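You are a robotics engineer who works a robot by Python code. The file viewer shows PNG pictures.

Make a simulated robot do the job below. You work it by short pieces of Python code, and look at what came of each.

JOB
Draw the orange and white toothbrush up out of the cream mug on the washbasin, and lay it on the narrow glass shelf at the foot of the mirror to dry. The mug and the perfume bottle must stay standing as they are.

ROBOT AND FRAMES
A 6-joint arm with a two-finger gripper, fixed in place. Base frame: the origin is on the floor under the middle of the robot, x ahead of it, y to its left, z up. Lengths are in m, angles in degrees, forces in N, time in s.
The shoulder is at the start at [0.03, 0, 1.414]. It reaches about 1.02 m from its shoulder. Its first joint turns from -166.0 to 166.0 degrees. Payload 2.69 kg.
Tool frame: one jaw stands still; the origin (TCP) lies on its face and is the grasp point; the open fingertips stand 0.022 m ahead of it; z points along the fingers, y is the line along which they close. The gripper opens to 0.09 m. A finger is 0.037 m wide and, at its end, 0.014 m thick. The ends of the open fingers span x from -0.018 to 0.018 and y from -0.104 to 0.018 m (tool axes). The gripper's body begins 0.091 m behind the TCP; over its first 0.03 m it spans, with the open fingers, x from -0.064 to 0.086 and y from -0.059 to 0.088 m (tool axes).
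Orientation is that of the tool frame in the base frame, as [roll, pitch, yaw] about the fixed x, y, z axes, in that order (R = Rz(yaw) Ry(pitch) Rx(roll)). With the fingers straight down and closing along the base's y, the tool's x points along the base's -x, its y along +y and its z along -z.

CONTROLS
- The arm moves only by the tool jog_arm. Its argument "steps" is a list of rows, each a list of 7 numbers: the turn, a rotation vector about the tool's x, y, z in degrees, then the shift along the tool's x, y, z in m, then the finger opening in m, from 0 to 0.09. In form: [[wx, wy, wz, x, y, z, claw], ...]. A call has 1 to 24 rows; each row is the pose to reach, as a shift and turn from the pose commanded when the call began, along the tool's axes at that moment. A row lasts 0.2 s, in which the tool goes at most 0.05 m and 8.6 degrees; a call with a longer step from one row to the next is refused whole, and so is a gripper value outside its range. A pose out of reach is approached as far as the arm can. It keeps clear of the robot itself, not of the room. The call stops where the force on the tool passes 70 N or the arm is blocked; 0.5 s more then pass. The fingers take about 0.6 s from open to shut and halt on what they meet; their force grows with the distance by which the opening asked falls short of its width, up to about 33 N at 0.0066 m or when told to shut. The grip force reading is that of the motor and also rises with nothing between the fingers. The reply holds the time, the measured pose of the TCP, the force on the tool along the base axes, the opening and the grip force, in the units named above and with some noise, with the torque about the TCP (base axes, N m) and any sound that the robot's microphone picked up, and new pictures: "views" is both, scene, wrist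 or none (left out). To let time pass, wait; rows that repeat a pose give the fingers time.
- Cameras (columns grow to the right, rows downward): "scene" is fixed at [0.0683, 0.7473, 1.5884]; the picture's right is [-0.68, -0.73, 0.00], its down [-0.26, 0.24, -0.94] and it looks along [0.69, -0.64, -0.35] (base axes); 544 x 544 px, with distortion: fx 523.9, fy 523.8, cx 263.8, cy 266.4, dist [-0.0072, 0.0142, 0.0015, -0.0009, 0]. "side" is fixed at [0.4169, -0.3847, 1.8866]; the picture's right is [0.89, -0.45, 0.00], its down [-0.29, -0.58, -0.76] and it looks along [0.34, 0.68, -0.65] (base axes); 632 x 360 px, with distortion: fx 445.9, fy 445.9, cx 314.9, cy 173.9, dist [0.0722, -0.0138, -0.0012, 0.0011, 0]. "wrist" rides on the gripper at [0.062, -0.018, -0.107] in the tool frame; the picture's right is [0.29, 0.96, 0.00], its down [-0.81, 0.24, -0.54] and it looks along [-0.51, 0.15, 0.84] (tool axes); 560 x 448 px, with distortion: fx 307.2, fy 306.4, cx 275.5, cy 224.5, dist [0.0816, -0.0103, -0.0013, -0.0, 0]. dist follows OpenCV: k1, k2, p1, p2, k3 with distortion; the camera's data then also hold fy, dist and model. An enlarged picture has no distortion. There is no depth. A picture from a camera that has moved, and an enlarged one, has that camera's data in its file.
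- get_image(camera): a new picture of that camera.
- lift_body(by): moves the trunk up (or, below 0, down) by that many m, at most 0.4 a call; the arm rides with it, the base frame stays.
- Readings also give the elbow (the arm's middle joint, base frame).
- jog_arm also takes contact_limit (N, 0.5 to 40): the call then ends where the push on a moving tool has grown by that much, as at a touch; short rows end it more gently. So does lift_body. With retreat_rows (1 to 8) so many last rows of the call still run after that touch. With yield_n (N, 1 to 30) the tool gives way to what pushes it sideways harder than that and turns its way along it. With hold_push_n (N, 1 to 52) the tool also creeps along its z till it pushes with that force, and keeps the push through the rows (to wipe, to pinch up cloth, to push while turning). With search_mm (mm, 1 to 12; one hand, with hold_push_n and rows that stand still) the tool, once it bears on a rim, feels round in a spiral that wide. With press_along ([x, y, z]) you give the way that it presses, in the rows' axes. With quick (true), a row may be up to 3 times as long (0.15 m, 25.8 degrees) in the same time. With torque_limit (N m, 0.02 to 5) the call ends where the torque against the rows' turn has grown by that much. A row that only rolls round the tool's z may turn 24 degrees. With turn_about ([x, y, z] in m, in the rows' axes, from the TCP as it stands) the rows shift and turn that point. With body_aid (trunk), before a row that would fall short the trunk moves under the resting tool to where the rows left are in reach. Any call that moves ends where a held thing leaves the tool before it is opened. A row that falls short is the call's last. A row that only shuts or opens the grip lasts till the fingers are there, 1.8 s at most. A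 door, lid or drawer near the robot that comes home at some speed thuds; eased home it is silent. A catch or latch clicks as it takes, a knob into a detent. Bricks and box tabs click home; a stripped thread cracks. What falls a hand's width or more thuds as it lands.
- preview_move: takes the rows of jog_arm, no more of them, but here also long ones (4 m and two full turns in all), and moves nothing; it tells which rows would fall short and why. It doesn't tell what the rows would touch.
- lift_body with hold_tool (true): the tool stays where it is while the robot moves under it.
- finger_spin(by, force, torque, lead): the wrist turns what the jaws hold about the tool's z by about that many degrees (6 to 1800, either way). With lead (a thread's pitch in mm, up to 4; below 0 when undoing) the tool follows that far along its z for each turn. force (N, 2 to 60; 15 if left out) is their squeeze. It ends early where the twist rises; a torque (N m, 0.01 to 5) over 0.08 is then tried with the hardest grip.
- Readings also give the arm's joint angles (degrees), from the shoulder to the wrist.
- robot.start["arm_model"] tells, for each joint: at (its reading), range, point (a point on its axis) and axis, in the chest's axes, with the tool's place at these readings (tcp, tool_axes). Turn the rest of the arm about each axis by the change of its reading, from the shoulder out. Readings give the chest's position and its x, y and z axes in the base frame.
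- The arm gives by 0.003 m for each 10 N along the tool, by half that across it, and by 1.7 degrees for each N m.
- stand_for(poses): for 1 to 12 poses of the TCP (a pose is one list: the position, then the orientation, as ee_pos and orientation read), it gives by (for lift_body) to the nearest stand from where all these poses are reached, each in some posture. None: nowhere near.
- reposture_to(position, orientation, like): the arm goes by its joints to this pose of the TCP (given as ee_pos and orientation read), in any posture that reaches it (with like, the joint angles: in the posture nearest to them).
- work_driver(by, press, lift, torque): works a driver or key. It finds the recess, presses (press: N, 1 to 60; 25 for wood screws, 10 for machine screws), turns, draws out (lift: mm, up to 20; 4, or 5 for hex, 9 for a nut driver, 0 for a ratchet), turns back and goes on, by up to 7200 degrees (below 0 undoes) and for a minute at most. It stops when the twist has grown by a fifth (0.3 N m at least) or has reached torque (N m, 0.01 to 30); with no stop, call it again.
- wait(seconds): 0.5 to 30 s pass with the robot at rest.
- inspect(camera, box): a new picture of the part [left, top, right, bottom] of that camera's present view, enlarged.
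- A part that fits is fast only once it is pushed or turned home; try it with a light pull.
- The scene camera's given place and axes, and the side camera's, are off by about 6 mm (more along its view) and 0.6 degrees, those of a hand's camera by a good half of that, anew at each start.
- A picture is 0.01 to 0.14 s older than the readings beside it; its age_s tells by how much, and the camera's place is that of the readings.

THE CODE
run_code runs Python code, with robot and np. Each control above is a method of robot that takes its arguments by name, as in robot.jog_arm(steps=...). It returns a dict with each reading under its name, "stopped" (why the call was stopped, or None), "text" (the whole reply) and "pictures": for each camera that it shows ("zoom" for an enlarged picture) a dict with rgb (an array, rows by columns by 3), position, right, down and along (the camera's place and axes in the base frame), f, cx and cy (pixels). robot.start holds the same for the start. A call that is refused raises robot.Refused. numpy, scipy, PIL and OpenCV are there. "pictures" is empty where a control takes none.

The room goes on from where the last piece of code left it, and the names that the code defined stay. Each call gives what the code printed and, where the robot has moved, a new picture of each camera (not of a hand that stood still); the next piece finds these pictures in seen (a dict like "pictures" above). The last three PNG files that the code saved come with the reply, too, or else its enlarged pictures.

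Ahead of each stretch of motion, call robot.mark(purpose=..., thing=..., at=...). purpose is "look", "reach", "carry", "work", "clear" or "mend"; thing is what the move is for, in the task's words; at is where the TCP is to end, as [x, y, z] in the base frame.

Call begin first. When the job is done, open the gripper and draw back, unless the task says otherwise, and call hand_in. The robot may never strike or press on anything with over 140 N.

Request:
begin()

```text
The code runs in /workdir/runs/start0.
time_s: 0.0
ee_pos: [0.4271, 0.0692, 1.5503]
orientation: [179.9, 0.0, -180.0]
contact_force: [0.0, 0.0, 0.9]
ft_torque: [-0.02, 0.0, 0.0]
finger_gap: 0.09
grasp_force: 0.0
joint angles: [-9.8, -2.1, 0.0, 102.8, 0.0, 79.2, 9.8]
elbow: [0.052, 0.0009, 1.8209]
trunk travel left (down, up): [-0.482, 0.058]
chest position: [0.0021, 0.0013, 1.4118]
chest axes: [[1.0, 0.0, -0.0018], [0.0, 1.0, -0.0002], [0.0018, 0.0002, 1.0]]
at 0 s; pictures: scene, wrist, side
```

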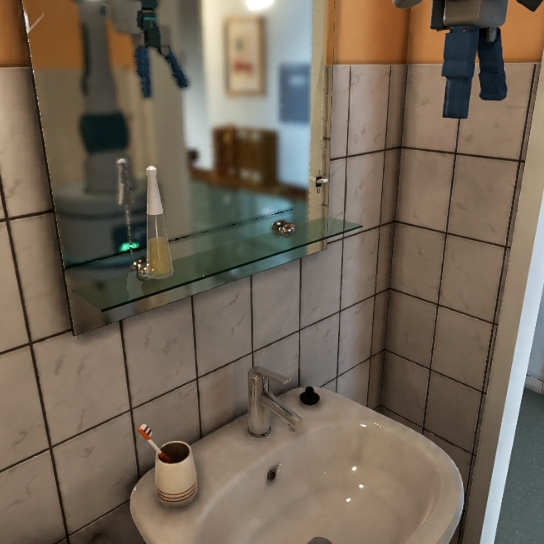

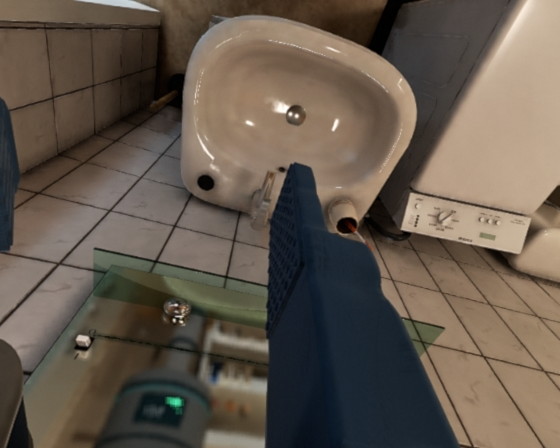

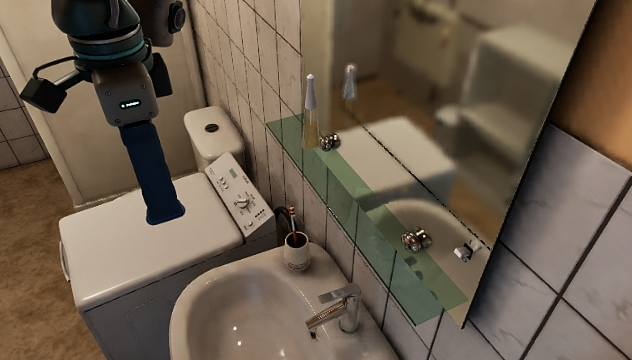

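```python
from PIL import Image
import json
print(robot.start.keys())
for k,v in robot.start.items():
    if k!='pictures': print(k,v)
for k,p in robot.start['pictures'].items():
    print(k,{a:(b if a!='rgb' else b.shape) for a,b in p.items()})
z1=robot.inspect(camera='scene',box=[120,410,220,510])
z2=robot.inspect(camera='side',box=[255,195,335,275])
z3=robot.inspect(camera='wrist',box=[305,185,385,265])
for z in (z1,z2,z3):
    print(z['text']); print({a:(b if a!='rgb' else b.shape) for a,b in z['pictures']['zoom'].items()})
```

```text
dict_keys(['stopped', 'text', 'time_s', 'ee_pos', 'orientation', 'contact_force', 'ft_torque', 'finger_gap', 'grasp_force', 'joint angles', 'elbow', 'trunk travel left (down, up)', 'chest position', 'chest axes', 'pictures', 'arm_model'])
stopped None
text time_s: 0.0
ee_pos: [0.4271, 0.0692, 1.5503]
orientation: [179.9, 0.0, -180.0]
contact_force: [0.0, 0.0, 0.9]
ft_torque: [-0.02, 0.0, 0.0]
finger_gap: 0.09
grasp_force: 0.0
joint angles: [-9.8, -2.1, 0.0, 102.8, 0.0, 79.2, 9.8]
elbow: [0.052, 0.0009, 1.8209]
trunk travel left (down, up): [-0.482, 0.058]
chest position: [0.0021, 0.0013, 1.4118]
chest axes: [[1.0, 0.0, -0.0018], [0.0, 1.0, -0.0002], [0.0018, 0.0002, 1.0]]
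time_s 0.0
ee_pos [0.4271, 0.0692, 1.5503]
orientation [179.9, 0.0, -180.0]
contact_force [0.0, 0.0, 0.9]
ft_torque [-0.02, 0.0, 0.0]
finger_gap 0.09
grasp_force 0.0
joint angles [-9.8, -2.1, 0.0, 102.8, 0.0, 79.2, 9.8]
elbow [0.052, 0.0009, 1.8209]
trunk travel left (down, up) [-0.482, 0.058]
chest position [0.0021, 0.0013, 1.4118]
chest axes [[1.0, 0.0, -0.0018], [0.0, 1.0, -0.0002], [0.0018, 0.0002, 1.0]]
arm_model {'at': [-9.78, -2.12, 0.0, 102.83, -0.01, 79.24, 9.78], 'range': [[-164.0, 164.0], [-84.0, 118.0], [0.0, 0.0], [2.0, 147.0], [-164.0, 164.0], [-115.0, 115.0], [-172.0, 172.0]], 'point': [[0.0278, -0.0003, -0.1724], [0.0275, -0.0003, 0.0007], [0.0228, -0.0011, 0.1223], [0.0509, 0.0038, 0.4075], [0.1741, 0.025, 0.4244], [0.4207, 0.0675, 0.3775], [0.4209, 0.0675, 0.3075]], 'axis': [[0.0018, 0.0002, -1.0], [-0.1699, 0.9855, -0.0001], [0.0, 0.0, 0.0], [-0.1699, 0.9855, -0.0001], [0.9686, 0.167, -0.1841], [-0.1699, 0.9855, -0.0003], [0.0026, 0.0001, -1.0]], 'slides': [False, False, False, False, False, False, False], 'tcp': [0.4214, 0.0676, 0.1395], 'tool_axes': [[-1.0, 0.0, -0.0026], [0.0, 1.0, 0.0001], [0.0026, 0.0001, -1.0]]}
scene {'position': array([0.0683, 0.7473, 1.5884]), 'right': array([-0.6809, -0.7324,  0.    ]), 'down': array([-0.2593,  0.2411, -0.9352]), 'along': array([ 0.685 , -0.6368, -0.3541]), 'f': 523.9, 'cx': 263.8, 'cy': 266.4, 'fy': 523.8, 'dist': array([-0.0072,  0.0142,  0.0015, -0.0009,  0.    ]), 'model': 'radial', 'age_s': 0.04, 'rgb': (544, 544, 3)}
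wrist {'position': array([0.3667, 0.0483, 1.657 ]), 'right': array([-2.878e-01,  9.577e-01,  7.000e-04]), 'down': array([0.8094, 0.2429, 0.5348]), 'along': array([ 0.512 ,  0.1544, -0.845 ]), 'f': 307.2, 'cx': 275.5, 'cy': 224.5, 'fy': 306.4, 'dist': array([ 0.0816, -0.0103, -0.0013, -0.    ,  0.    ]), 'model': 'radial', 'age_s': 0.029, 'rgb': (448, 560, 3)}
side {'position': array([ 0.4169, -0.3847,  1.8866]), 'right': array([ 0.8915, -0.4531,  0.    ]), 'down': array([-0.2938, -0.578 , -0.7613]), 'along': array([ 0.345 ,  0.6787, -0.6484]), 'f': 445.9, 'cx': 314.9, 'cy': 173.9, 'fy': 445.9, 'dist': array([ 0.0722, -0.0138, -0.0012,  0.0011,  0.    ]), 'model': 'radial', 'age_s': 0.025, 'rgb': (360, 632, 3)}
5.44 times; it has an f, cx and cy of its own
{'position': array([0.0683, 0.7473, 1.5884]), 'right': array([-0.6809, -0.7324,  0.    ]), 'down': array([-0.2593,  0.2411, -0.9352]), 'along': array([ 0.685 , -0.6368, -0.3541]), 'f': 2851.0, 'cx': 781.7, 'cy': -780.3, 'age_s': 0.04, 'rgb': (544, 544, 3)}
4.49 times; it has an f, cx and cy of its own
{'position': array([ 0.4169, -0.3847,  1.8866]), 'right': array([ 0.8915, -0.4531,  0.    ]), 'down': array([-0.2938, -0.578 , -0.7613]), 'along': array([ 0.345 ,  0.6787, -0.6484]), 'f': 2001.1, 'cx': 405.1, 'cy': -94.9, 'age_s': 0.025, 'rgb': (357, 632, 3)}
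5.57 times; it has an f, cx and cy of its own
{'position': array([0.3667, 0.0483, 1.657 ]), 'right': array([-2.878e-01,  9.577e-01,  7.000e-04]), 'down': array([0.8094, 0.2429, 0.5348]), 'along': array([ 0.512 ,  0.1544, -0.845 ]), 'f': 1709.8, 'cx': -103.6, 'cy': 219.8, 'age_s': 0.029, 'rgb': (445, 560, 3)}
at 0 s; pictures: 002_zoom.png, 003_zoom.png, 004_zoom.png
```

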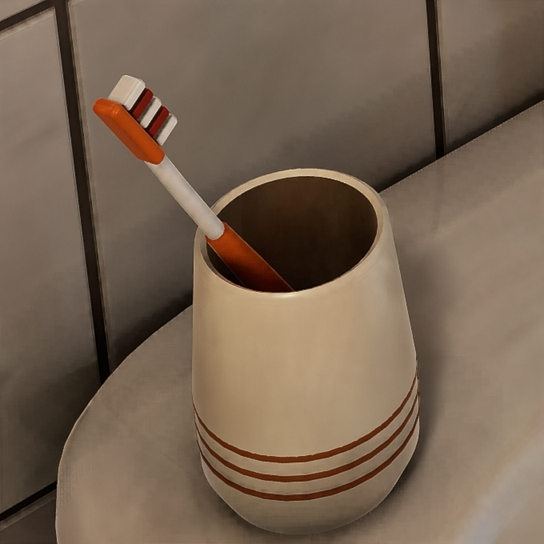

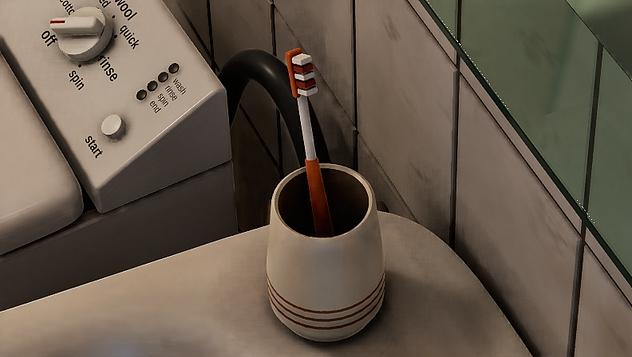

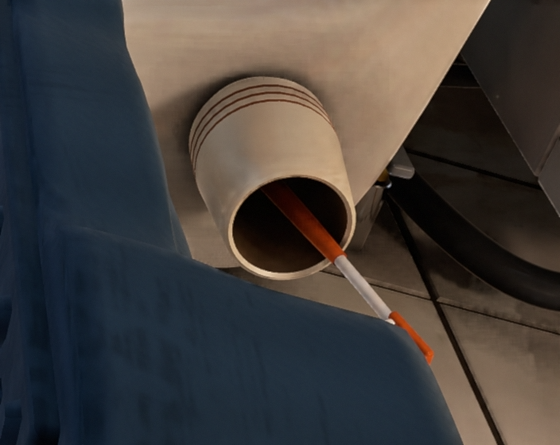

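```python
import cv2
from scipy.spatial.transform import Rotation as Rot
np.set_printoptions(precision=4,suppress=True)
def ray(p,uv):
    f=p['f']; fy=p.get('fy',f)
    if 'dist' in p:
        K=np.array([[f,0,p['cx']],[0,fy,p['cy']],[0,0,1]])
        n=cv2.undistortPoints(np.array([[uv]],float),K,np.array(p['dist'],float))[0,0]
    else:
        n=[(uv[0]-p['cx'])/f,(uv[1]-p['cy'])/fy]
    d=np.array(p['right'])*n[0]+np.array(p['down'])*n[1]+np.array(p['along'])
    return np.array(p['position']),d/np.linalg.norm(d)
def proj(p,X):
    v=np.array(X)-p['position']; z=v@p['along']; x=v@p['right']/z; y=v@p['down']/z
    if 'dist' in p:
        k1,k2,p1,p2,k3=p['dist']; r2=x*x+y*y
        s=1+k1*r2+k2*r2*r2
        x,y=x*s+2*p1*x*y+p2*(r2+2*x*x), y*s+p1*(r2+2*y*y)+2*p2*x*y
    return np.array([p['f']*x+p['cx'],p.get('fy',p['f'])*y+p['cy']])
def tri(obs,verbose=True):
    A=np.zeros((3,3));b=np.zeros(3); rs=[ray(p,uv) for p,uv in obs]
    for o,d in rs:
        M=np.eye(3)-np.outer(d,d);A+=M;b+=M@o
    X=np.linalg.solve(A,b)
    if verbose: print(X,'res mm',[round(1000*np.linalg.norm((np.eye(3)-np.outer(d,d))@(X-o)),1) for o,d in rs])
    return X
def hitz(p,uv,z):
    o,d=ray(p,uv); return o+d*(z-o[2])/d[2]
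Z1,Z2,Z3=[z['pictures']['zoom'] for z in (z1,z2,z3)]
print('neck bottom'); NB=tri([(Z1,(216,231)),(Z2,(311,160)),(Z3,(338,258))])
print('neck top'); NT=tri([(Z1,(156,161)),(Z2,(302,97)),(Z3,(392,315))])
print('tip'); TIP=tri([(Z1,(99,103)),(Z2,(293,51)),(Z3,(432,360))])
print('rim ctr'); RC=tri([(Z1,(292,233)),(Z2,(323,202)),(Z3,(292,227))])
print((TIP-NB)/np.linalg.norm(TIP-NB),np.linalg.norm(TIP-NB),np.linalg.norm(NT-NB))
z4=robot.inspect(camera='scene',box=[50,150,230,330])
z5=robot.inspect(camera='scene',box=[220,150,380,310])
z6=robot.inspect(camera='side',box=[230,60,510,340])
```

```text
neck bottom
[0.7384 0.3814 0.9697] res mm [np.float64(9.9), np.float64(5.6), np.float64(4.3)]
neck top
[0.7407 0.3997 1.0064] res mm [np.float64(10.9), np.float64(6.6), np.float64(4.6)]
tip
[0.7433 0.414  1.0331] res mm [np.float64(9.1), np.float64(5.3), np.float64(4.0)]
rim ctr
[0.7342 0.3572 0.958 ] res mm [np.float64(10.7), np.float64(5.8), np.float64(5.1)]
[0.0694 0.4566 0.887 ] 0.07145911801680753 0.04105957362864678
at 0 s; pictures: 005_zoom.png, 006_zoom.png, 007_zoom.png
```

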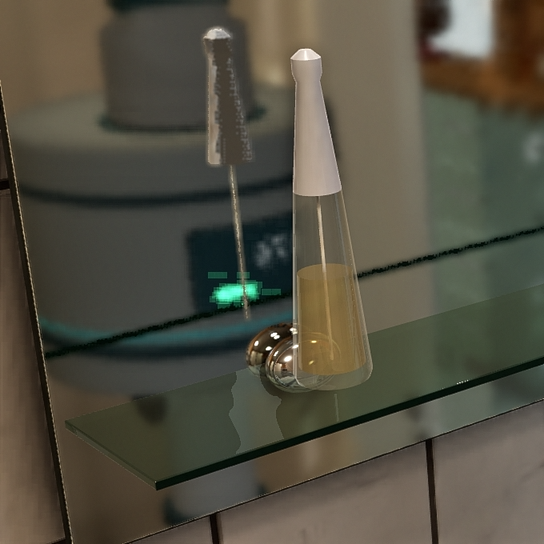

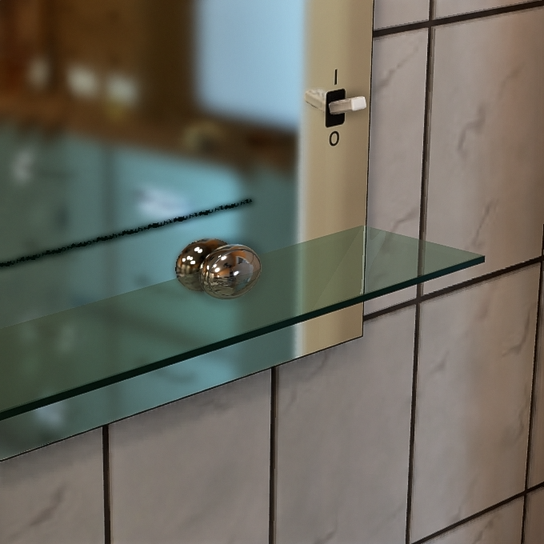

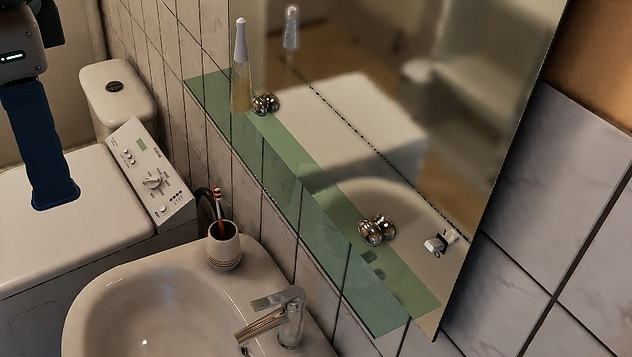

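```python
ZZ={}
def zoom(name,cam,c,h=40):
    W,H={'scene':(544,544),'side':(632,360),'wrist':(560,448)}[cam]
    w=h*W/H
    l=min(max(c[0]-w,0),W-2*w); t=min(max(c[1]-h,0),H-2*h)
    r=robot.inspect(camera=cam,box=[int(l),int(t),int(l+2*w),int(t+2*h)])
    ZZ[name]=r['pictures']['zoom']; return ZZ[name]
def sheet(names,fn,cols=2,grid=50):
    ims=[]
    for n in names:
        im=ZZ[n]['rgb'].copy()
        im=np.ascontiguousarray((255*(im/255.)**0.75).astype(np.uint8))
        for x in range(0,im.shape[1],grid):
            cv2.line(im,(x,0),(x,6),(255,255,0),1); cv2.putText(im,str(x),(x+1,16),0,0.33,(255,255,0),1)
        for y in range(0,im.shape[0],grid):
            cv2.line(im,(0,y),(6,y),(255,255,0),1); cv2.putText(im,str(y),(8,y+4),0,0.33,(255,255,0),1)
        ims.append(im)
    Image.fromarray(np.hstack(ims)).save(fn)
zoom('sc_fing','scene',(472,80),48)
zoom('si_fing','side',(160,195),40)
zoom('wr_shelfR','wrist',(130,300),60)
```

```text
at 0 s; pictures: 008_zoom.png, 009_zoom.png, 010_zoom.png
```

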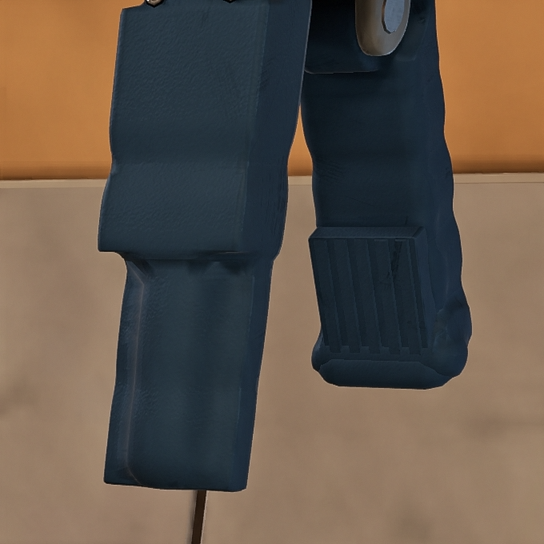

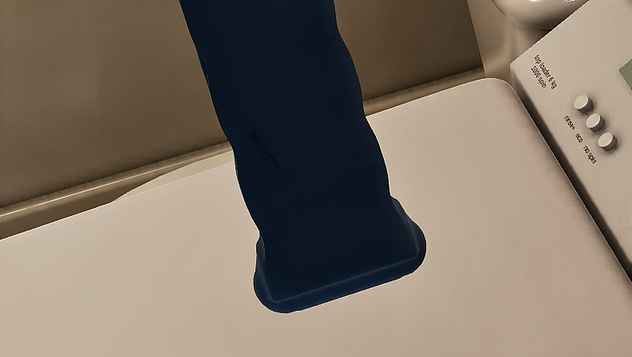

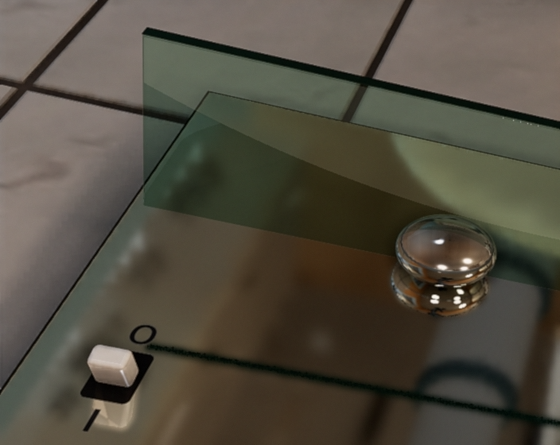

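```python
zoom('si_shelfL','side',(305,112),45)
zoom('si_shelfR','side',(440,280),55)
zoom('si_tap','side',(335,310),45)
```

```text
at 0 s; pictures: 011_zoom.png, 012_zoom.png, 013_zoom.png
```

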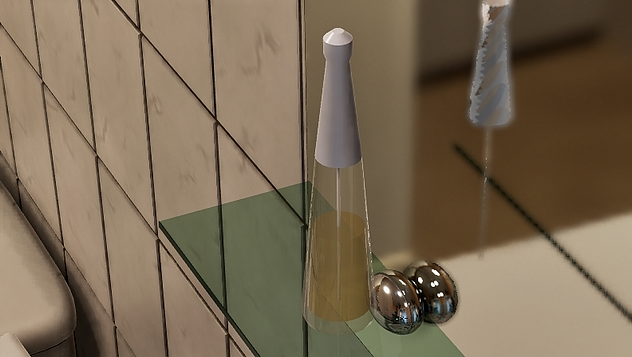

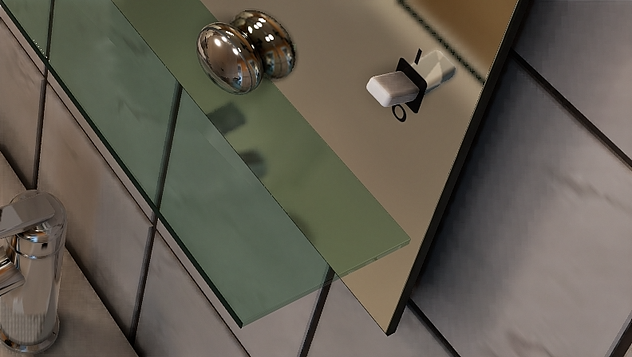

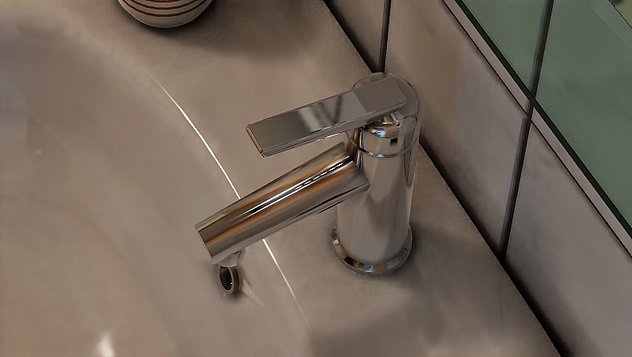

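```python
zoom('sc_tap','scene',(283,425),65)
zoom('wr_tap','wrist',(250,170),65)
zoom('wr_shelfL','wrist',(425,330),40)
```

```text
at 0 s; pictures: 014_zoom.png, 015_zoom.png, 016_zoom.png
```

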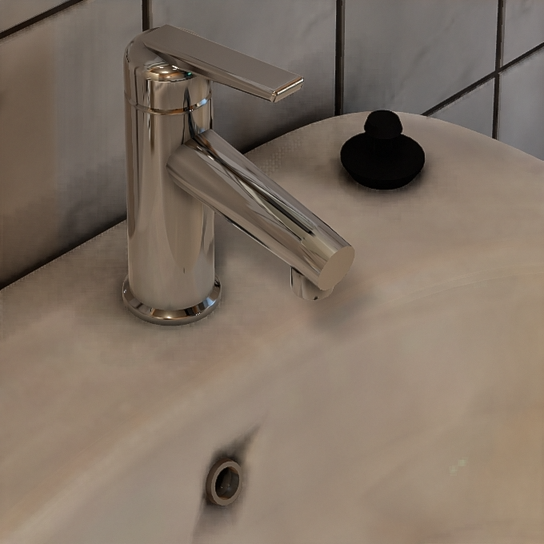

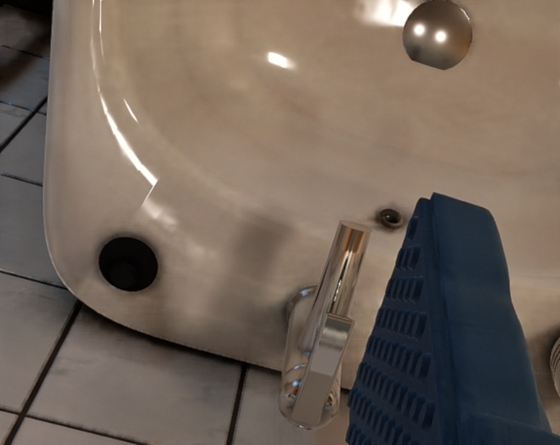

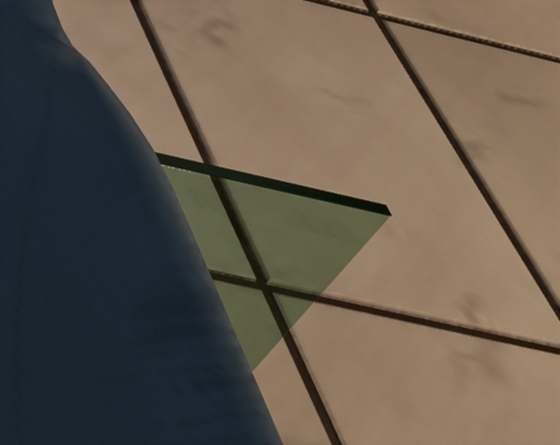

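```python
from scipy.optimize import least_squares
ZZ['sc_br']=Z1;ZZ['si_br']=Z2;ZZ['wr_br']=Z3
ZZ['sc_L']=z4['pictures']['zoom'];ZZ['sc_R']=z5['pictures']['zoom']
OBS={
'FL':[('sc_L',(156,483)),('si_shelfL',(160,222)),('wr_shelfL',(391,214))],
'BL':[('sc_L',(66,421)),('si_shelfL',(310,181))],
'FR':[('sc_R',(485,256)),('si_shelfR',(242,322)),('wr_shelfR',(143,35))],
'BR':[('sc_R',(364,225)),('si_shelfR',(410,238)),('wr_shelfR',(145,205))],
'MR':[('sc_R',(362,336)),('si_shelfR',(387,334)),('wr_shelfR',(209,92))],
'O':[('sc_R',(334,139)),('si_shelfR',(399,113)),('wr_shelfR',(143,334))],
'I':[('sc_R',(335,76)),('si_shelfR',(418,56)),('wr_shelfR',(91,420))],
'bot':[('sc_L',(305,50)),('si_shelfL',(338,30))],
'ovf':[('sc_tap',(227,482)),('si_tap',(228,280)),('wr_tap',(390,217))],
'lvL':[('sc_tap',(274,93)),('si_tap',(247,126)),('wr_tap',(354,321))],
'lvR':[('sc_tap',(303,78)),('si_tap',(263,151)),('wr_tap',(327,315))],
'NB':[('sc_br',(216,231)),('si_br',(311,160)),('wr_br',(338,258))],
'NT':[('sc_br',(156,161)),('wr_br',(392,315))],
'TIP':[('sc_br',(99,103)),('si_br',(293,51)),('wr_br',(432,360))],
'RC':[('sc_br',(292,233)),('si_br',(323,202)),('wr_br',(292,227))],
}
CI={'sc':0,'si':1,'wr':2}
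def corr(p,c):
    # correction in camera frame
    R=np.array([p['right'],p['down'],p['along']]).T
    R2=R@Rot.from_rotvec(c[3:]).as_matrix()
    q=dict(p); q['position']=p['position']+R@c[:3]; q['right'],q['down'],q['along']=R2.T
    return q
def BA(OBS,extra=None):
    names=list(OBS)
    X0=np.array([tri([(ZZ[n],uv) for n,uv in OBS[k]],False) for k in names])
    def res(v):
        C=v[:18].reshape(3,6); X=v[18:].reshape(-1,3); r=[]
        for k,x in zip(names,X):
            for n,uv in OBS[k]:
                r+=list((proj(corr(ZZ[n],C[CI[n[:2]]]),x)-uv)/1.5)
        for i,s in enumerate((1,1,0.55)):
            r+=list(C[i,:3]/(np.array([.004,.004,.006])*s)); r+=list(C[i,3:]/(np.radians(.4)*s))
        P=dict(zip(names,X))
        r+=[(P['FL'][2]-P['FR'][2])/.0005,(P['FL'][2]-P['BL'][2])/.001,(P['FR'][2]-P['BR'][2])/.001]
        if extra: r+=extra(C,P)
        return np.array(r)
    s=least_squares(res,np.r_[np.zeros(18),X0.ravel()],x_scale=0.01)
    cov=np.linalg.inv(s.jac.T@s.jac); sd=np.sqrt(np.diag(cov))
    C=s.x[:18].reshape(3,6);P=dict(zip(names,s.x[18:].reshape(-1,3)))
    print('cost',s.cost); print(np.c_[C[:,:3]*1000,np.degrees(C[:,3:])])
    for i,k in enumerate(names):
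        print(k,P[k],(sd[18+3*i:21+3*i]*1000).round(1),[np.round(proj(corr(ZZ[n],C[CI[n[:2]]]),P[k])-uv,1).tolist() for n,uv in OBS[k]])
    return C,P
C,P=BA(OBS)
R0=Rot.from_euler('xyz',robot.start['orientation'],degrees=True).as_matrix(); p0=np.array(robot.start['ee_pos'])
ims=[]
for n in('sc_fing','si_fing'):
    im=ZZ[n]['rgb'].copy(); q=corr(ZZ[n],C[CI[n[:2]]])
    for x in(-.018,.018):
        for y in(0,.014,-.09,-.104):
            uv=proj(q,p0+R0@[x,y,.022]); cv2.circle(im,tuple(int(a) for a in uv),3,(255,0,0) if y in(0,-.09) else (0,255,0),-1)
    Image.fromarray(im).save(n+'.png')
```

```text
cost 13.280028800653838
[[-1.9819 -6.143  -4.0374 -0.1241 -0.3404  0.5652]
 [-0.6323  2.4663 -0.5548 -0.1189  0.0175 -0.0726]
 [ 0.0847 -0.8234  2.5834  0.0937 -0.123  -0.1604]]
FL [0.7164 0.4666 1.2788] [3.5 3.3 3.6] [[-0.6, -1.2], [-0.3, 0.1], [-0.1, -0.5]]
BL [0.8167 0.4658 1.2788] [4.2 3.4 3.6] [[-0.5, -0.6], [-0.3, 0.9]]
FR [ 0.7146 -0.1298  1.2789] [3.4 2.9 3.6] [[-0.9, -0.5], [0.1, 0.1], [0.0, -0.7]]
BR [ 0.8141 -0.1298  1.2791] [4.  3.  3.7] [[-1.0, 0.5], [-0.5, 0.1], [-0.7, -0.1]]
MR [ 0.8167 -0.1357  1.1994] [4.1 3.1 4.2] [[0.1, -0.0], [0.0, 0.1], [0.1, 0.1]]
O [ 0.8156 -0.1009  1.3416] [3.9 2.9 3.5] [[0.7, 0.3], [0.5, -0.6], [0.2, -0.2]]
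I [ 0.8155 -0.1008  1.3818] [3.9 2.8 3.3] [[1.4, 0.9], [0.3, -0.2], [0.4, 0.7]]
bot [0.772  0.3346 1.4564] [3.5 3.  2.9] [[-0.3, -0.5], [-0.1, 0.5]]
ovf [0.6897 0.1627 0.8098] [4.1 2.9 6.5] [[0.2, 0.1], [0.1, -0.2], [-0.0, 0.2]]
lvL [0.687  0.1334 1.0214] [3.6 2.6 4.9] [[0.3, 0.2], [-0.3, 0.3], [0.0, 1.1]]
lvR [0.6872 0.1147 1.0215] [3.6 2.6 4.9] [[-0.7, -0.5], [-0.7, 1.0], [0.0, 0.1]]
NB [0.7431 0.3836 0.9646] [4.1 3.2 5.5] [[0.7, 0.3], [1.2, -0.2], [0.9, 0.3]]
NT [0.7439 0.4019 1.0025] [4.1 3.2 5.2] [[-0.5, -0.5], [-0.1, -1.1]]
TIP [0.7476 0.4163 1.0295] [4.  3.2 5. ] [[1.6, 1.7], [0.1, -2.0], [-0.4, 2.2]]
RC [0.7386 0.3592 0.9528] [4.1 3.1 5.5] [[-1.1, -0.8], [-0.2, 0.0], [-0.4, -1.8]]
at 0 s; pictures: sc_fing.png, si_fing.png
```

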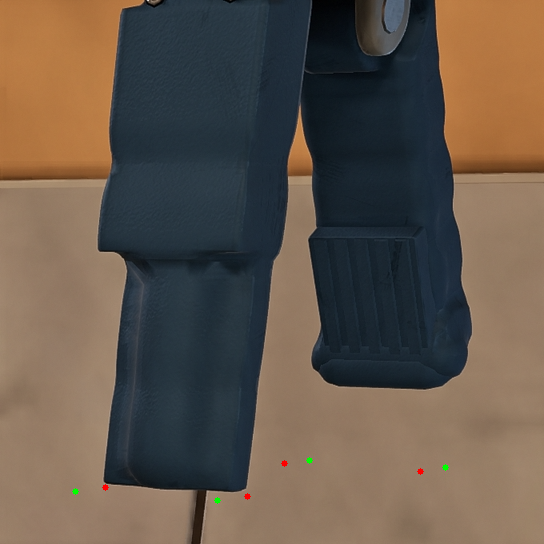

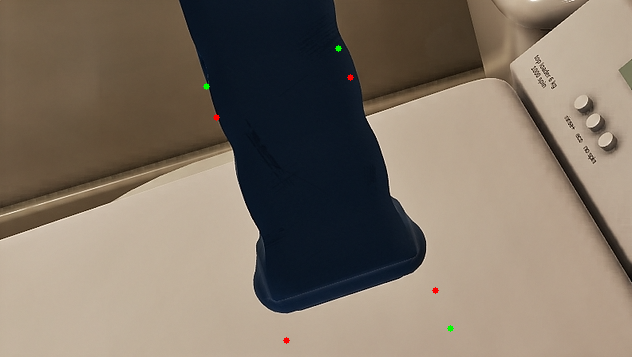

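```python
zoom('si_grip','side',(110,80),80)
zoom('sc_grip','scene',(460,70),80)
zoom('si_br2','side',(293,226),28)
am=robot.start['arm_model']
AT=np.array(am['at']);PT=np.array(am['point']);AX=np.array(am['axis']);RG=np.array(am['range'])
chest=np.array(robot.start['chest position']);CA=np.array(robot.start['chest axes']).T
def fk(q,full=False,ch=None):
    ch=chest if ch is None else ch
    R=np.eye(3);t=np.zeros(3);pts=[]
    for i in range(7):
        pts.append(ch+CA@(R@PT[i]+t))
        if i==2: continue
        Ri=Rot.from_rotvec(AX[i]/np.linalg.norm(AX[i])*np.radians(q[i]-AT[i])).as_matrix()
        t=t+R@(PT[i]-Ri@PT[i]);R=R@Ri
    p=ch+CA@(R@np.array(am['tcp'])+t);Rt=CA@R@np.array(am['tool_axes']).T
    return (p,Rt,pts) if full else (p,Rt)
IDX=[0,1,3,4,5,6]
def ik(p,R,q0):
    def f(v):
        q=np.zeros(7);q[IDX]=v;a,b=fk(q)
        return np.r_[(a-p)*5,Rot.from_matrix(R.T@b).as_rotvec(),(v-np.array(q0)[IDX])*1e-5]
    s=least_squares(f,np.array(q0,float)[IDX]);q=np.zeros(7);q[IDX]=s.x
    return q,np.linalg.norm(s.fun[:6])
q0=np.array(robot.start['joint angles']);print(fk(q0))
```

```text
(array([0.4241, 0.0692, 1.5506]), array([[-1.    ,  0.    ,  0.0016],
       [ 0.    ,  1.    ,  0.0002],
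       [-0.0016,  0.0002, -1.    ]]))
at 0 s; pictures: 017_zoom.png, 018_zoom.png, 019_zoom.png
```

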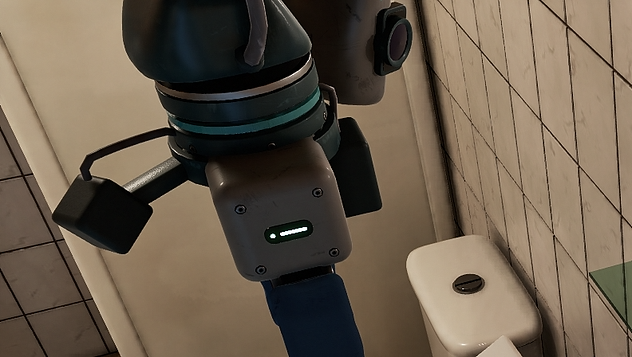

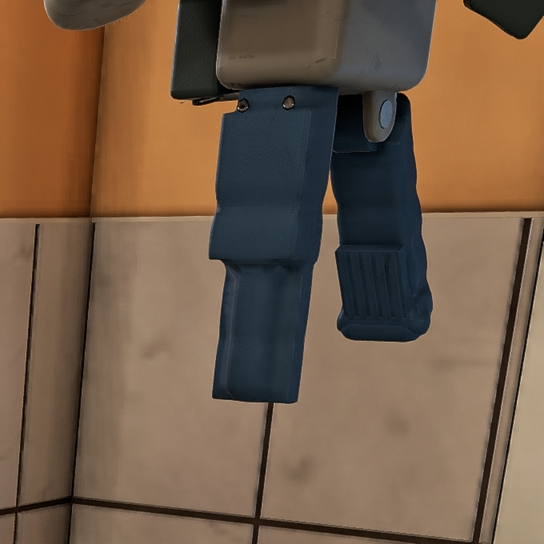

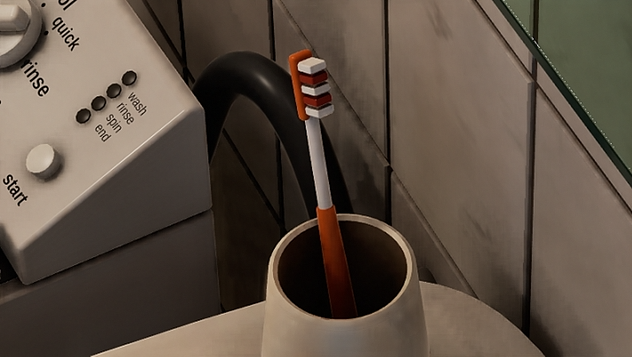

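```python
def cz(n): return corr(ZZ[n],C[CI[n[:2]]])
def T2(obs): return tri([(cz(n),uv) for n,uv in obs])
g=T2([('sc_grip',(88,22)),('si_grip',(358,92))]);print('grey part tool',R0.T@(g-p0))
g=T2([('sc_grip',(520,38)),('si_grip',(125,252))]);print('cam corner tool',R0.T@(g-p0))
# bristles
b1=T2([('sc_br',(133,79)),('si_br2',(318,65))])
hb=T2([('sc_br',(104,103)),('si_br2',(300,56))])
ax=(P['NT']-P['NB']);ax/=np.linalg.norm(ax);print('axis',ax)
lo=T2([('sc_br',(280,288)),('wr_br',(307,222))])
d=b1-P['NB'];d-=ax*(d@ax);print('bristle',d,np.linalg.norm(d))
# axis from plane intersection
def plane(n,a,b):
    o,d1=ray(cz(n),a);o,d2=ray(cz(n),b);v=np.cross(d1,d2);return v/np.linalg.norm(v),o
pl=[plane('sc_br',(216,231),(156,161)),plane('si_br2',(312,122),(325,207)),plane('wr_br',(392,315),(272,187))]
u,s,vt=np.linalg.svd(np.array([p[0] for p in pl]));print('axis planes',vt[2],s)
# rim
for uv in[(194,236),(388,222),(300,169),(288,297)]: print(hitz(cz('sc_br'),uv,P['RC'][2])-P['RC'])
for uv in[(206,238),(378,225),(300,177),(288,291)]: print(hitz(cz('sc_br'),uv,P['RC'][2])-P['RC'])
print('tap base',T2([('sc_tap',(172,295)),('si_tap',(372,243))]))
print('spout',T2([('sc_tap',(337,268)),('si_tap',(204,244)),('wr_tap',(355,224))]))
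zoom('sc_mir','scene',(130,110),110)
zoom('sc_top','scene',(470,40),74)
zoom('si_top','side',(150,40),45)
```

```text
[0.4804 0.1261 1.6657] res mm [np.float64(0.8), np.float64(0.8)]
grey part tool [-0.0533  0.0571 -0.1153]
[0.3619 0.0347 1.6564] res mm [np.float64(1.5), np.float64(1.5)]
cam corner tool [ 0.0652 -0.0343 -0.1062]
[0.7504 0.4034 1.0309] res mm [np.float64(0.3), np.float64(0.3)]
[0.7476 0.4146 1.0287] res mm [np.float64(0.6), np.float64(0.6)]
axis [0.0179 0.4359 0.8998]
[0.7373 0.369  0.9399] res mm [np.float64(4.0), np.float64(4.0)]
bristle [ 0.0061 -0.01    0.0047] 0.012645734963811004
axis planes [-0.053  -0.4355 -0.8986] [1.477  0.9041 0.0318]
[0.0205 0.0241 0.    ]
[-0.0179 -0.0261  0.    ]
[ 0.0243 -0.0198  0.    ]
[-0.0247  0.0175  0.    ]
[0.017  0.0218 0.    ]
[-0.0168 -0.0228  0.    ]
[ 0.0208 -0.0175  0.    ]
[-0.0224  0.016   0.    ]
[0.7724 0.1227 0.8524] res mm [np.float64(0.6), np.float64(0.6)]
tap base [0.7724 0.1227 0.8524]
[0.6544 0.1238 0.9365] res mm [np.float64(0.2), np.float64(1.0), np.float64(1.1)]
spout [0.6544 0.1238 0.9365]
at 0 s; pictures: 020_zoom.png, 021_zoom.png, 022_zoom.png
```

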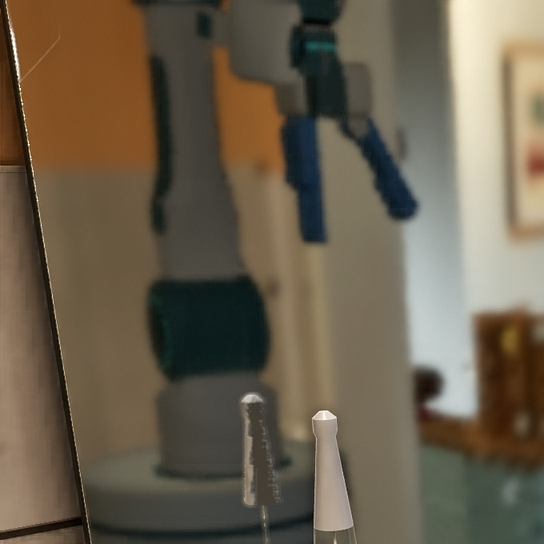

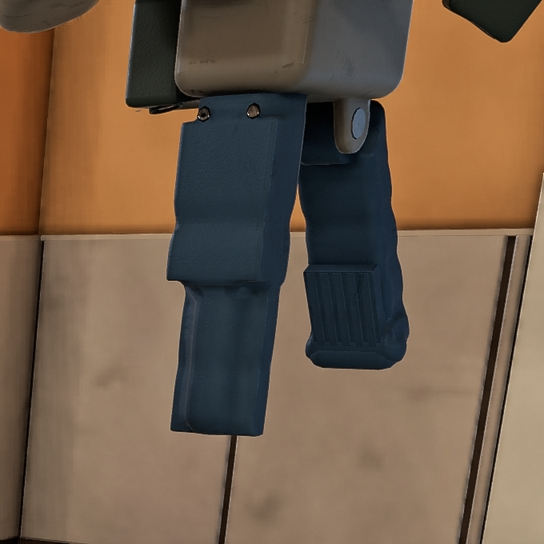

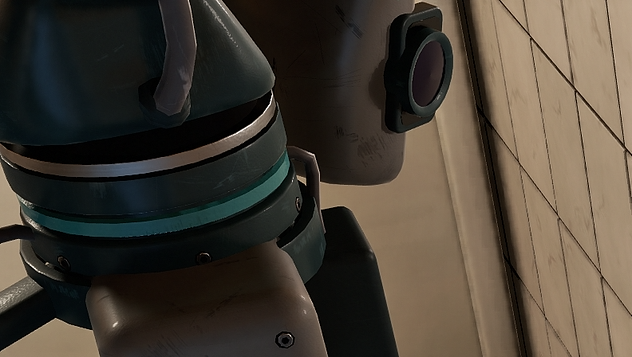

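```python
axb=np.array([0.045,0.4355,0.8986]);axb/=np.linalg.norm(axb)
NM=(P['NB']+P['NT'])/2
def graspR(phi):
    e1=np.array([1.,0,0]);e1-=axb*(e1@axb);e1/=np.linalg.norm(e1);e2=np.cross(axb,e1)
    z=e1*np.cos(np.radians(phi))+e2*np.sin(np.radians(phi));x=-axb
    return np.array([x,np.cross(z,x),z]).T
def eul(R): return Rot.from_matrix(R).as_euler('xyz',degrees=True)
for phi in(30,40,45,50,55,60):
    Rg=graspR(phi);pg=NM-Rg@[0,-0.004,0.011]
    for nm,p in(('pre',pg-Rg[:,2]*0.06),('g',pg),('up',pg+[0,0.035,0.125])):
        for s in(1,-1):
            q,e=ik(p,Rg,[-25,80,0,70,s*120,40,-s*110])
            if abs(q[4])<180 and q[5]>0: print(phi,nm,q.round(0),round(e,4),fk(q,True)[2][5])
def placeR(th,tilt=0):
    t=np.radians(th);z=np.array([np.sin(t),0,-np.cos(t)]);x=np.array([0,-1.,0])
    return Rot.from_euler('x',tilt,degrees=True).as_matrix()@np.array([x,np.cross(z,x),z]).T
for th in(15,20,25,30):
    q,e=ik(np.array([0.75,0.18,1.30]),placeR(th),[-15,40,0,70,0,50,-60]);print(th,q.round(0),e,fk(q,True)[2][5])
```

```text
30 pre [ -30.   83.    0.   86. -176.   65.  158.] 0.0 [0.4742 0.262  1.0603]
30 g [ -30.   89.    0.   71. -176.   55.  157.] 0.0 [0.5261 0.288  1.0451]
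30 up [ -33.   73.    0.   82. -172.   51.  155.] 0.0 [0.5261 0.323  1.1701]
40 pre [ -25.   81.    0.   87.  167.   60. -196.] 0.0 [0.5045 0.2214 1.0785]
40 g [ -26.   87.    0.   72.  167.   51. -194.] 0.0 [0.5505 0.2552 1.0598]
40 up [ -29.   71.    0.   83.  170.   46. -195.] 0.0 [0.5505 0.2902 1.1848]
45 pre [ -22.   80.    0.   86.  159.   58. -192.] 0.0 [0.5225 0.2029 1.0865]
45 g [ -24.   87.    0.   71.  158.   49. -189.] 0.0 [0.5649 0.2403 1.0663]
45 up [ -27.   71.    0.   82.  161.   44. -188.] 0.0 [0.5649 0.2753 1.1913]
50 pre [ -20.   80.    0.   84.  149.   55. -187.] 0.0 [0.5421 0.1859 1.0938]
50 g [ -22.   86.    0.   70.  149.   48. -182.] 0.0 [0.5806 0.2265 1.0722]
50 up [ -25.   71.    0.   81.  150.   43. -181.] 0.0 [0.5806 0.2615 1.1972]
55 pre [ -18.   80.    0.   82.  140.   53. -181.] 0.0 [0.5633 0.1705 1.1002]
55 g [ -21.   87.    0.   67.  139.   46. -175.] 0.0 [0.5976 0.2141 1.0774]
55 up [ -24.   71.    0.   78.  140.   42. -173.] 0.0 [0.5976 0.2491 1.2024]
60 pre [ -16.   80.    0.   79.  130.   52. -174.] 0.0 [0.5858 0.1568 1.1058]
60 g [ -19.   87.    0.   64.  128.   46. -168.] 0.0 [0.6158 0.2029 1.0819]
60 up [ -22.   72.    0.   76.  129.   42. -164.] 0.0 [0.6158 0.2379 1.2069]
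15 [-15.  48.   0.  67.  -5.  50. -72.] 1.2080500797445233e-07 [0.6885 0.1799 1.5299]
20 [-16.  45.   0.  73.  -8.  42. -69.] 1.216511983344451e-07 [0.6687 0.1799 1.5237]
25 [-16.  43.   0.  79. -12.  34. -65.] 2.3857522654132664e-07 [0.6495 0.1799 1.5157]
30 [-17.  42.   0.  84. -18.  27. -59.] 4.813468077346784e-07 [0.6311 0.1799 1.5061]
at 0 s; pictures: none, as the robot has not moved
```

```python
def boxpts(x,y,z,n=5):
    return np.array([[a,b,c] for a in np.linspace(*x,n) for b in np.linspace(*y,n) for c in np.linspace(*z,n)])
def gpts(op):
    L=[boxpts((-.018,.018),(0,.018),(-.091,.022)),boxpts((-.05,.03),(-.059,.03),(-.16,-.091)),
       boxpts((.035,.09),(-.05,.01),(-.15,-.091)),boxpts((-.08,.02),(.02,.10),(-.24,-.11))]
    mv=np.array([[x,(-.045)*(1-s)+(-op-.016)*s,-.08*(1-s)+.022*s] for x in(-.018,.018) for s in np.linspace(0,1,8)])
    return np.vstack(L+[mv])
OB={'shelf':([.714,-.13,1.272],[.816,.467,1.279]),'mirror':([.815,-.14,1.199],[.85,.475,2.1]),'wall':([.828,-1,0],[.9,1,2.5]),
    'tap':([.645,.095,.85],[.80,.152,1.03]),'basin':([.36,-.15,.6],[.83,.47,.855]),'perfume':([.748,.31,1.279],[.797,.36,1.458]),
    'knobR':([.785,-.015,1.26],[.816,.035,1.31])}
def bdist(X,b): return np.linalg.norm(np.maximum(0,np.maximum(np.array(b[0])-X,X-np.array(b[1]))),axis=1)
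def mugdist(X):
    r=np.linalg.norm(X[:,:2]-P['RC'][:2],axis=1);R=0.032+0.009*np.clip((0.953-X[:,2])/0.07,0,1)
    return np.hypot(np.maximum(r-R,0),np.maximum(X[:,2]-P['RC'][2],0))
def clear(path,qs=None,held=None):
    out={}
    for i,(p,R,op) in enumerate(path):
        X=p+gpts(op)@R.T;rad=np.zeros(len(X))
        W=np.array([p-R[:,2]*s for s in(.17,.2,.238)]);X=np.vstack([X,W]);rad=np.r_[rad,[.05,.06,.07]]
        if qs is not None:
            pts=fk(qs[i],True)[2];W=np.array([pts[5]*(1-s)+pts[3]*s for s in np.linspace(0,1,6)]);X=np.vstack([X,W]);rad=np.r_[rad,[.07]*6]
        for k,b in OB.items(): out[k]=min(out.get(k,(9,0)),(round(float((bdist(X,b)-rad).min()),4),i))
        out['mug']=min(out.get('mug',(9,0)),(round(float((mugdist(X)-rad).min()),4),i))
        if held is not None:
            X=p+held@R.T
            for k,b in OB.items(): out['h_'+k]=min(out.get('h_'+k,(9,0)),(round(float(bdist(X,b).min()),4),i))
    return out
def rows_of(path,pc,Rc):
    return [list(map(float,np.r_[np.degrees(Rot.from_matrix(Rc.T@R).as_rotvec()),Rc.T@(p-pc),op])) for p,R,op in path]
def stepsizes(path,pc,Rc):
    L=[(pc,Rc,0)]+list(path)
    return np.array([[np.linalg.norm(b[0]-a[0]),np.degrees(Rot.from_matrix(a[1].T@b[1]).magnitude())] for a,b in zip(L,L[1:])])
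def bez(pts,s):
    pts=[np.array(p,float) for p in pts]
    while len(pts)>1: pts=[a*(1-s)+b*s for a,b in zip(pts,pts[1:])]
    return pts[0]
def prof(n,ra=0.25,rd=0.3):
    t=(np.arange(n)+.5)/n;v=np.minimum(1,np.minimum(np.sin(np.pi/2*np.clip(t/ra,0,1)),np.sin(np.pi/2*np.clip((1-t)/rd,0,1))));return np.cumsum(v)/v.sum()
def ikpos(p,q):
    q=np.array(q,float)
    def f(v):
        qq=q.copy();qq[[0,1,3]]=v;return fk(qq)[0]-p
    q[[0,1,3]]=least_squares(f,q[[0,1,3]],xtol=1e-12,gtol=1e-14).x;return q
Rg=graspR(50);ppre=NM-Rg@[0,-0.012,0.060]
qpre,e=ik(ppre,Rg,[-20,80,0,84,-30,-55,-7]);print(ppre,qpre,e)
off0=fk(q0)[0]-p0
path=[];qs=[];q=q0.copy()
for s in prof(22):
    p=bez([p0,p0+[.04,.07,-.2],ppre-Rg[:,2]*.12+[0,0,.04],ppre],s)
    q=q.copy();q[4:]=q0[4:]*(1-s)+qpre[4:]*s;q=ikpos(p+off0*(1-s),q)
    path.append((p,fk(q)[1],0.09+(0.035-0.09)*min(1,s/0.7)));qs.append(q)
print(np.array(qs).round(1));print(stepsizes(path,p0,R0).max(0));print(clear(path,qs))
print(clear([(NM-Rg@[0,-0.004,0.011],Rg,.035)]))
print(robot.preview_move(steps=rows_of(path,p0,R0))['text'])
```

```text
[0.6958 0.3593 1.0022] [-21.0053  81.1244   0.      82.5605 -29.599  -54.4005  -6.9457] 1.1734188460531428e-08
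[[-10.2  -2.1   0.  103.5  -0.2  78.1   9.7]
 [-11.2  -1.8   0.  105.4  -0.9  75.    9.3]
 [-12.8  -1.1   0.  108.3  -2.   70.    8.6]
 [-14.7   0.4   0.  111.4  -3.4  63.6   7.8]
 [-16.7   2.9   0.  114.3  -5.1  56.4   6.9]
 [-18.6   6.3   0.  116.6  -6.7  48.8   6. ]
 [-20.2  10.3   0.  118.1  -8.4  41.2   5. ]
 [-21.4  14.9   0.  118.9 -10.1  33.6   4.1]
 [-22.4  19.9   0.  118.9 -11.8  26.    3.1]
 [-23.   25.1   0.  118.3 -13.5  18.5   2.2]
 [-23.4  30.5   0.  117.2 -15.1  10.9   1.2]
 [-23.6  36.    0.  115.5 -16.8   3.3   0.3]
 [-23.6  41.6   0.  113.2 -18.5  -4.3  -0.7]
 [-23.4  47.3   0.  110.5 -20.2 -11.9  -1.6]
 [-23.1  53.    0.  107.2 -21.9 -19.4  -2.6]
 [-22.7  58.7   0.  103.3 -23.5 -27.   -3.5]
 [-22.3  64.4   0.   99.  -25.2 -34.3  -4.4]
 [-21.8  69.7   0.   94.4 -26.6 -41.   -5.3]
 [-21.5  74.3   0.   89.9 -27.9 -46.6  -6. ]
 [-21.2  78.    0.   86.1 -28.8 -50.9  -6.5]
 [-21.1  80.3   0.   83.5 -29.4 -53.5  -6.8]
 [-21.   81.1   0.   82.6 -29.6 -54.4  -6.9]]
[0.0437 6.3824]
{'shelf': (0.0897, 13), 'mirror': (0.1563, 17), 'wall': (0.0782, 21), 'tap': (0.038, 19), 'basin': (0.0965, 21), 'perfume': (0.1414, 14), 'knobR': (0.2238, 9), 'mug': (0.0239, 21)}
{'shelf': (0.1702, 0), 'mirror': (0.1516, 0), 'wall': (0.0406, 0), 'tap': (0.0372, 0), 'basin': (0.0809, 0), 'perfume': (0.1934, 0), 'knobR': (0.2673, 0), 'mug': (0.0106, 0)}
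every row is in reach
at 0 s; pictures: scene, wrist, side
```

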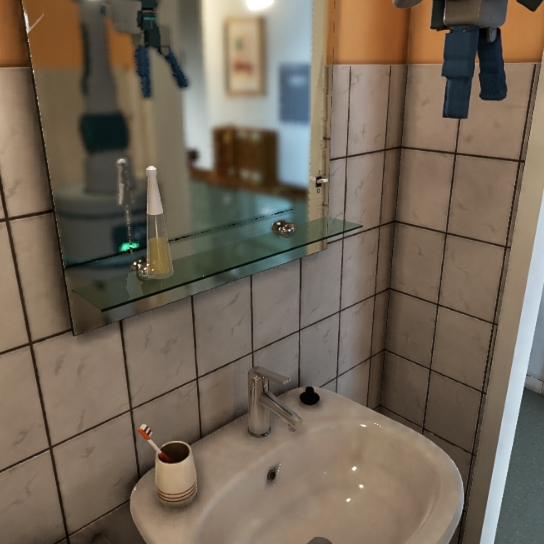

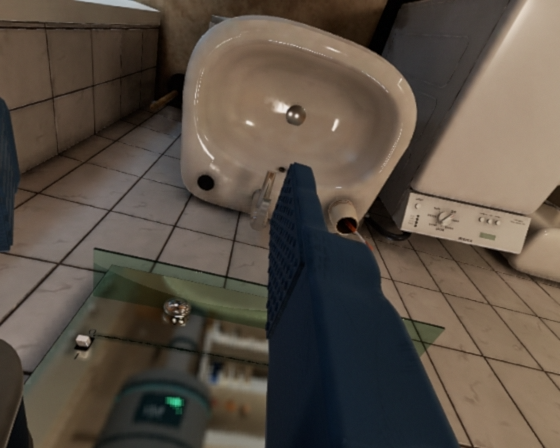

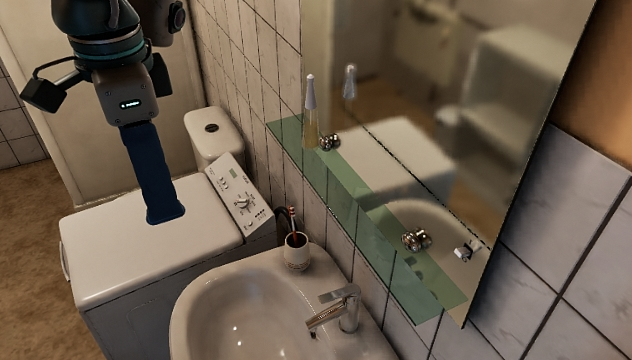

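```python
Rg=graspR(46);ppre=NM-Rg@[0,-0.012,0.058]
qpre,e=ik(ppre,Rg,[-20,80,0,84,-30,-55,-7]);print(ppre,qpre,e)
path=[];qs=[];q=q0.copy()
for s in prof(22):
    p=bez([p0,p0+[.04,.07,-.2],ppre-Rg[:,2]*.12+[0,0,.04],ppre],s)
    q=q.copy();q[4:]=q0[4:]*(1-s)+qpre[4:]*s
    j4=qpre[4]*np.clip((s-.55)/.45,0,1)**1.6;q[6]+=(q[4]-j4)*np.cos(np.radians(q[5]));q[4]=j4
    q=ikpos(p+off0*(1-s),q)
    path.append((p,fk(q)[1],0.09+(0.032-0.09)*min(1,s/0.7)));qs.append(q)
cl=clear(path,qs);print(stepsizes(path,p0,R0).max(0),cl)
rows=rows_of(path,p0,R0)
pv=robot.preview_move(steps=rows)['text'];print(pv)
if 'every row is in reach' in pv and min(v[0] for v in cl.values())>0.018:
    robot.mark(purpose='reach',thing='orange and white toothbrush',at=ppre.tolist())
    r=robot.jog_arm(steps=rows);print(r['text'])
    pc,Rc=path[-1][0],path[-1][1]
```

```text
[0.6946 0.3637 1.0001] [-22.9584  81.6223   0.      83.2462 -22.2085 -55.8567 -10.9128] 1.1082953101097947e-07
[0.0441 6.3014] {'shelf': (0.097, 13), 'mirror': (0.1672, 17), 'wall': (0.0828, 21), 'tap': (0.0507, 21), 'basin': (0.0925, 21), 'perfume': (0.1453, 14), 'knobR': (0.2307, 9), 'mug': (0.0224, 21)}
every row is in reach
time_s: 5.5
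ee_pos: [0.6925, 0.3625, 1.001]
orientation: [-141.3, 63.7, -96.0]
contact_force: [-0.2, -0.2, -0.1]
ft_torque: [-0.02, 0.03, -0.03]
finger_gap: 0.0307
grasp_force: 0.1
joint angles: [-23.0, 80.9, 0.0, 84.9, -21.8, -56.7, -11.6]
elbow: [0.4031, 0.1575, 1.4353]
joints allow a turn about the tool's z of: [180.0, -160.0]
trunk travel left (down, up): [-0.482, 0.058]
chest position: [0.0058, 0.002, 1.4133]
chest axes: [[1.0, 0.0, -0.0037], [0.0, 1.0, -0.0015], [0.0037, 0.0015, 1.0]]
at 5 s; pictures: scene, wrist, side
```

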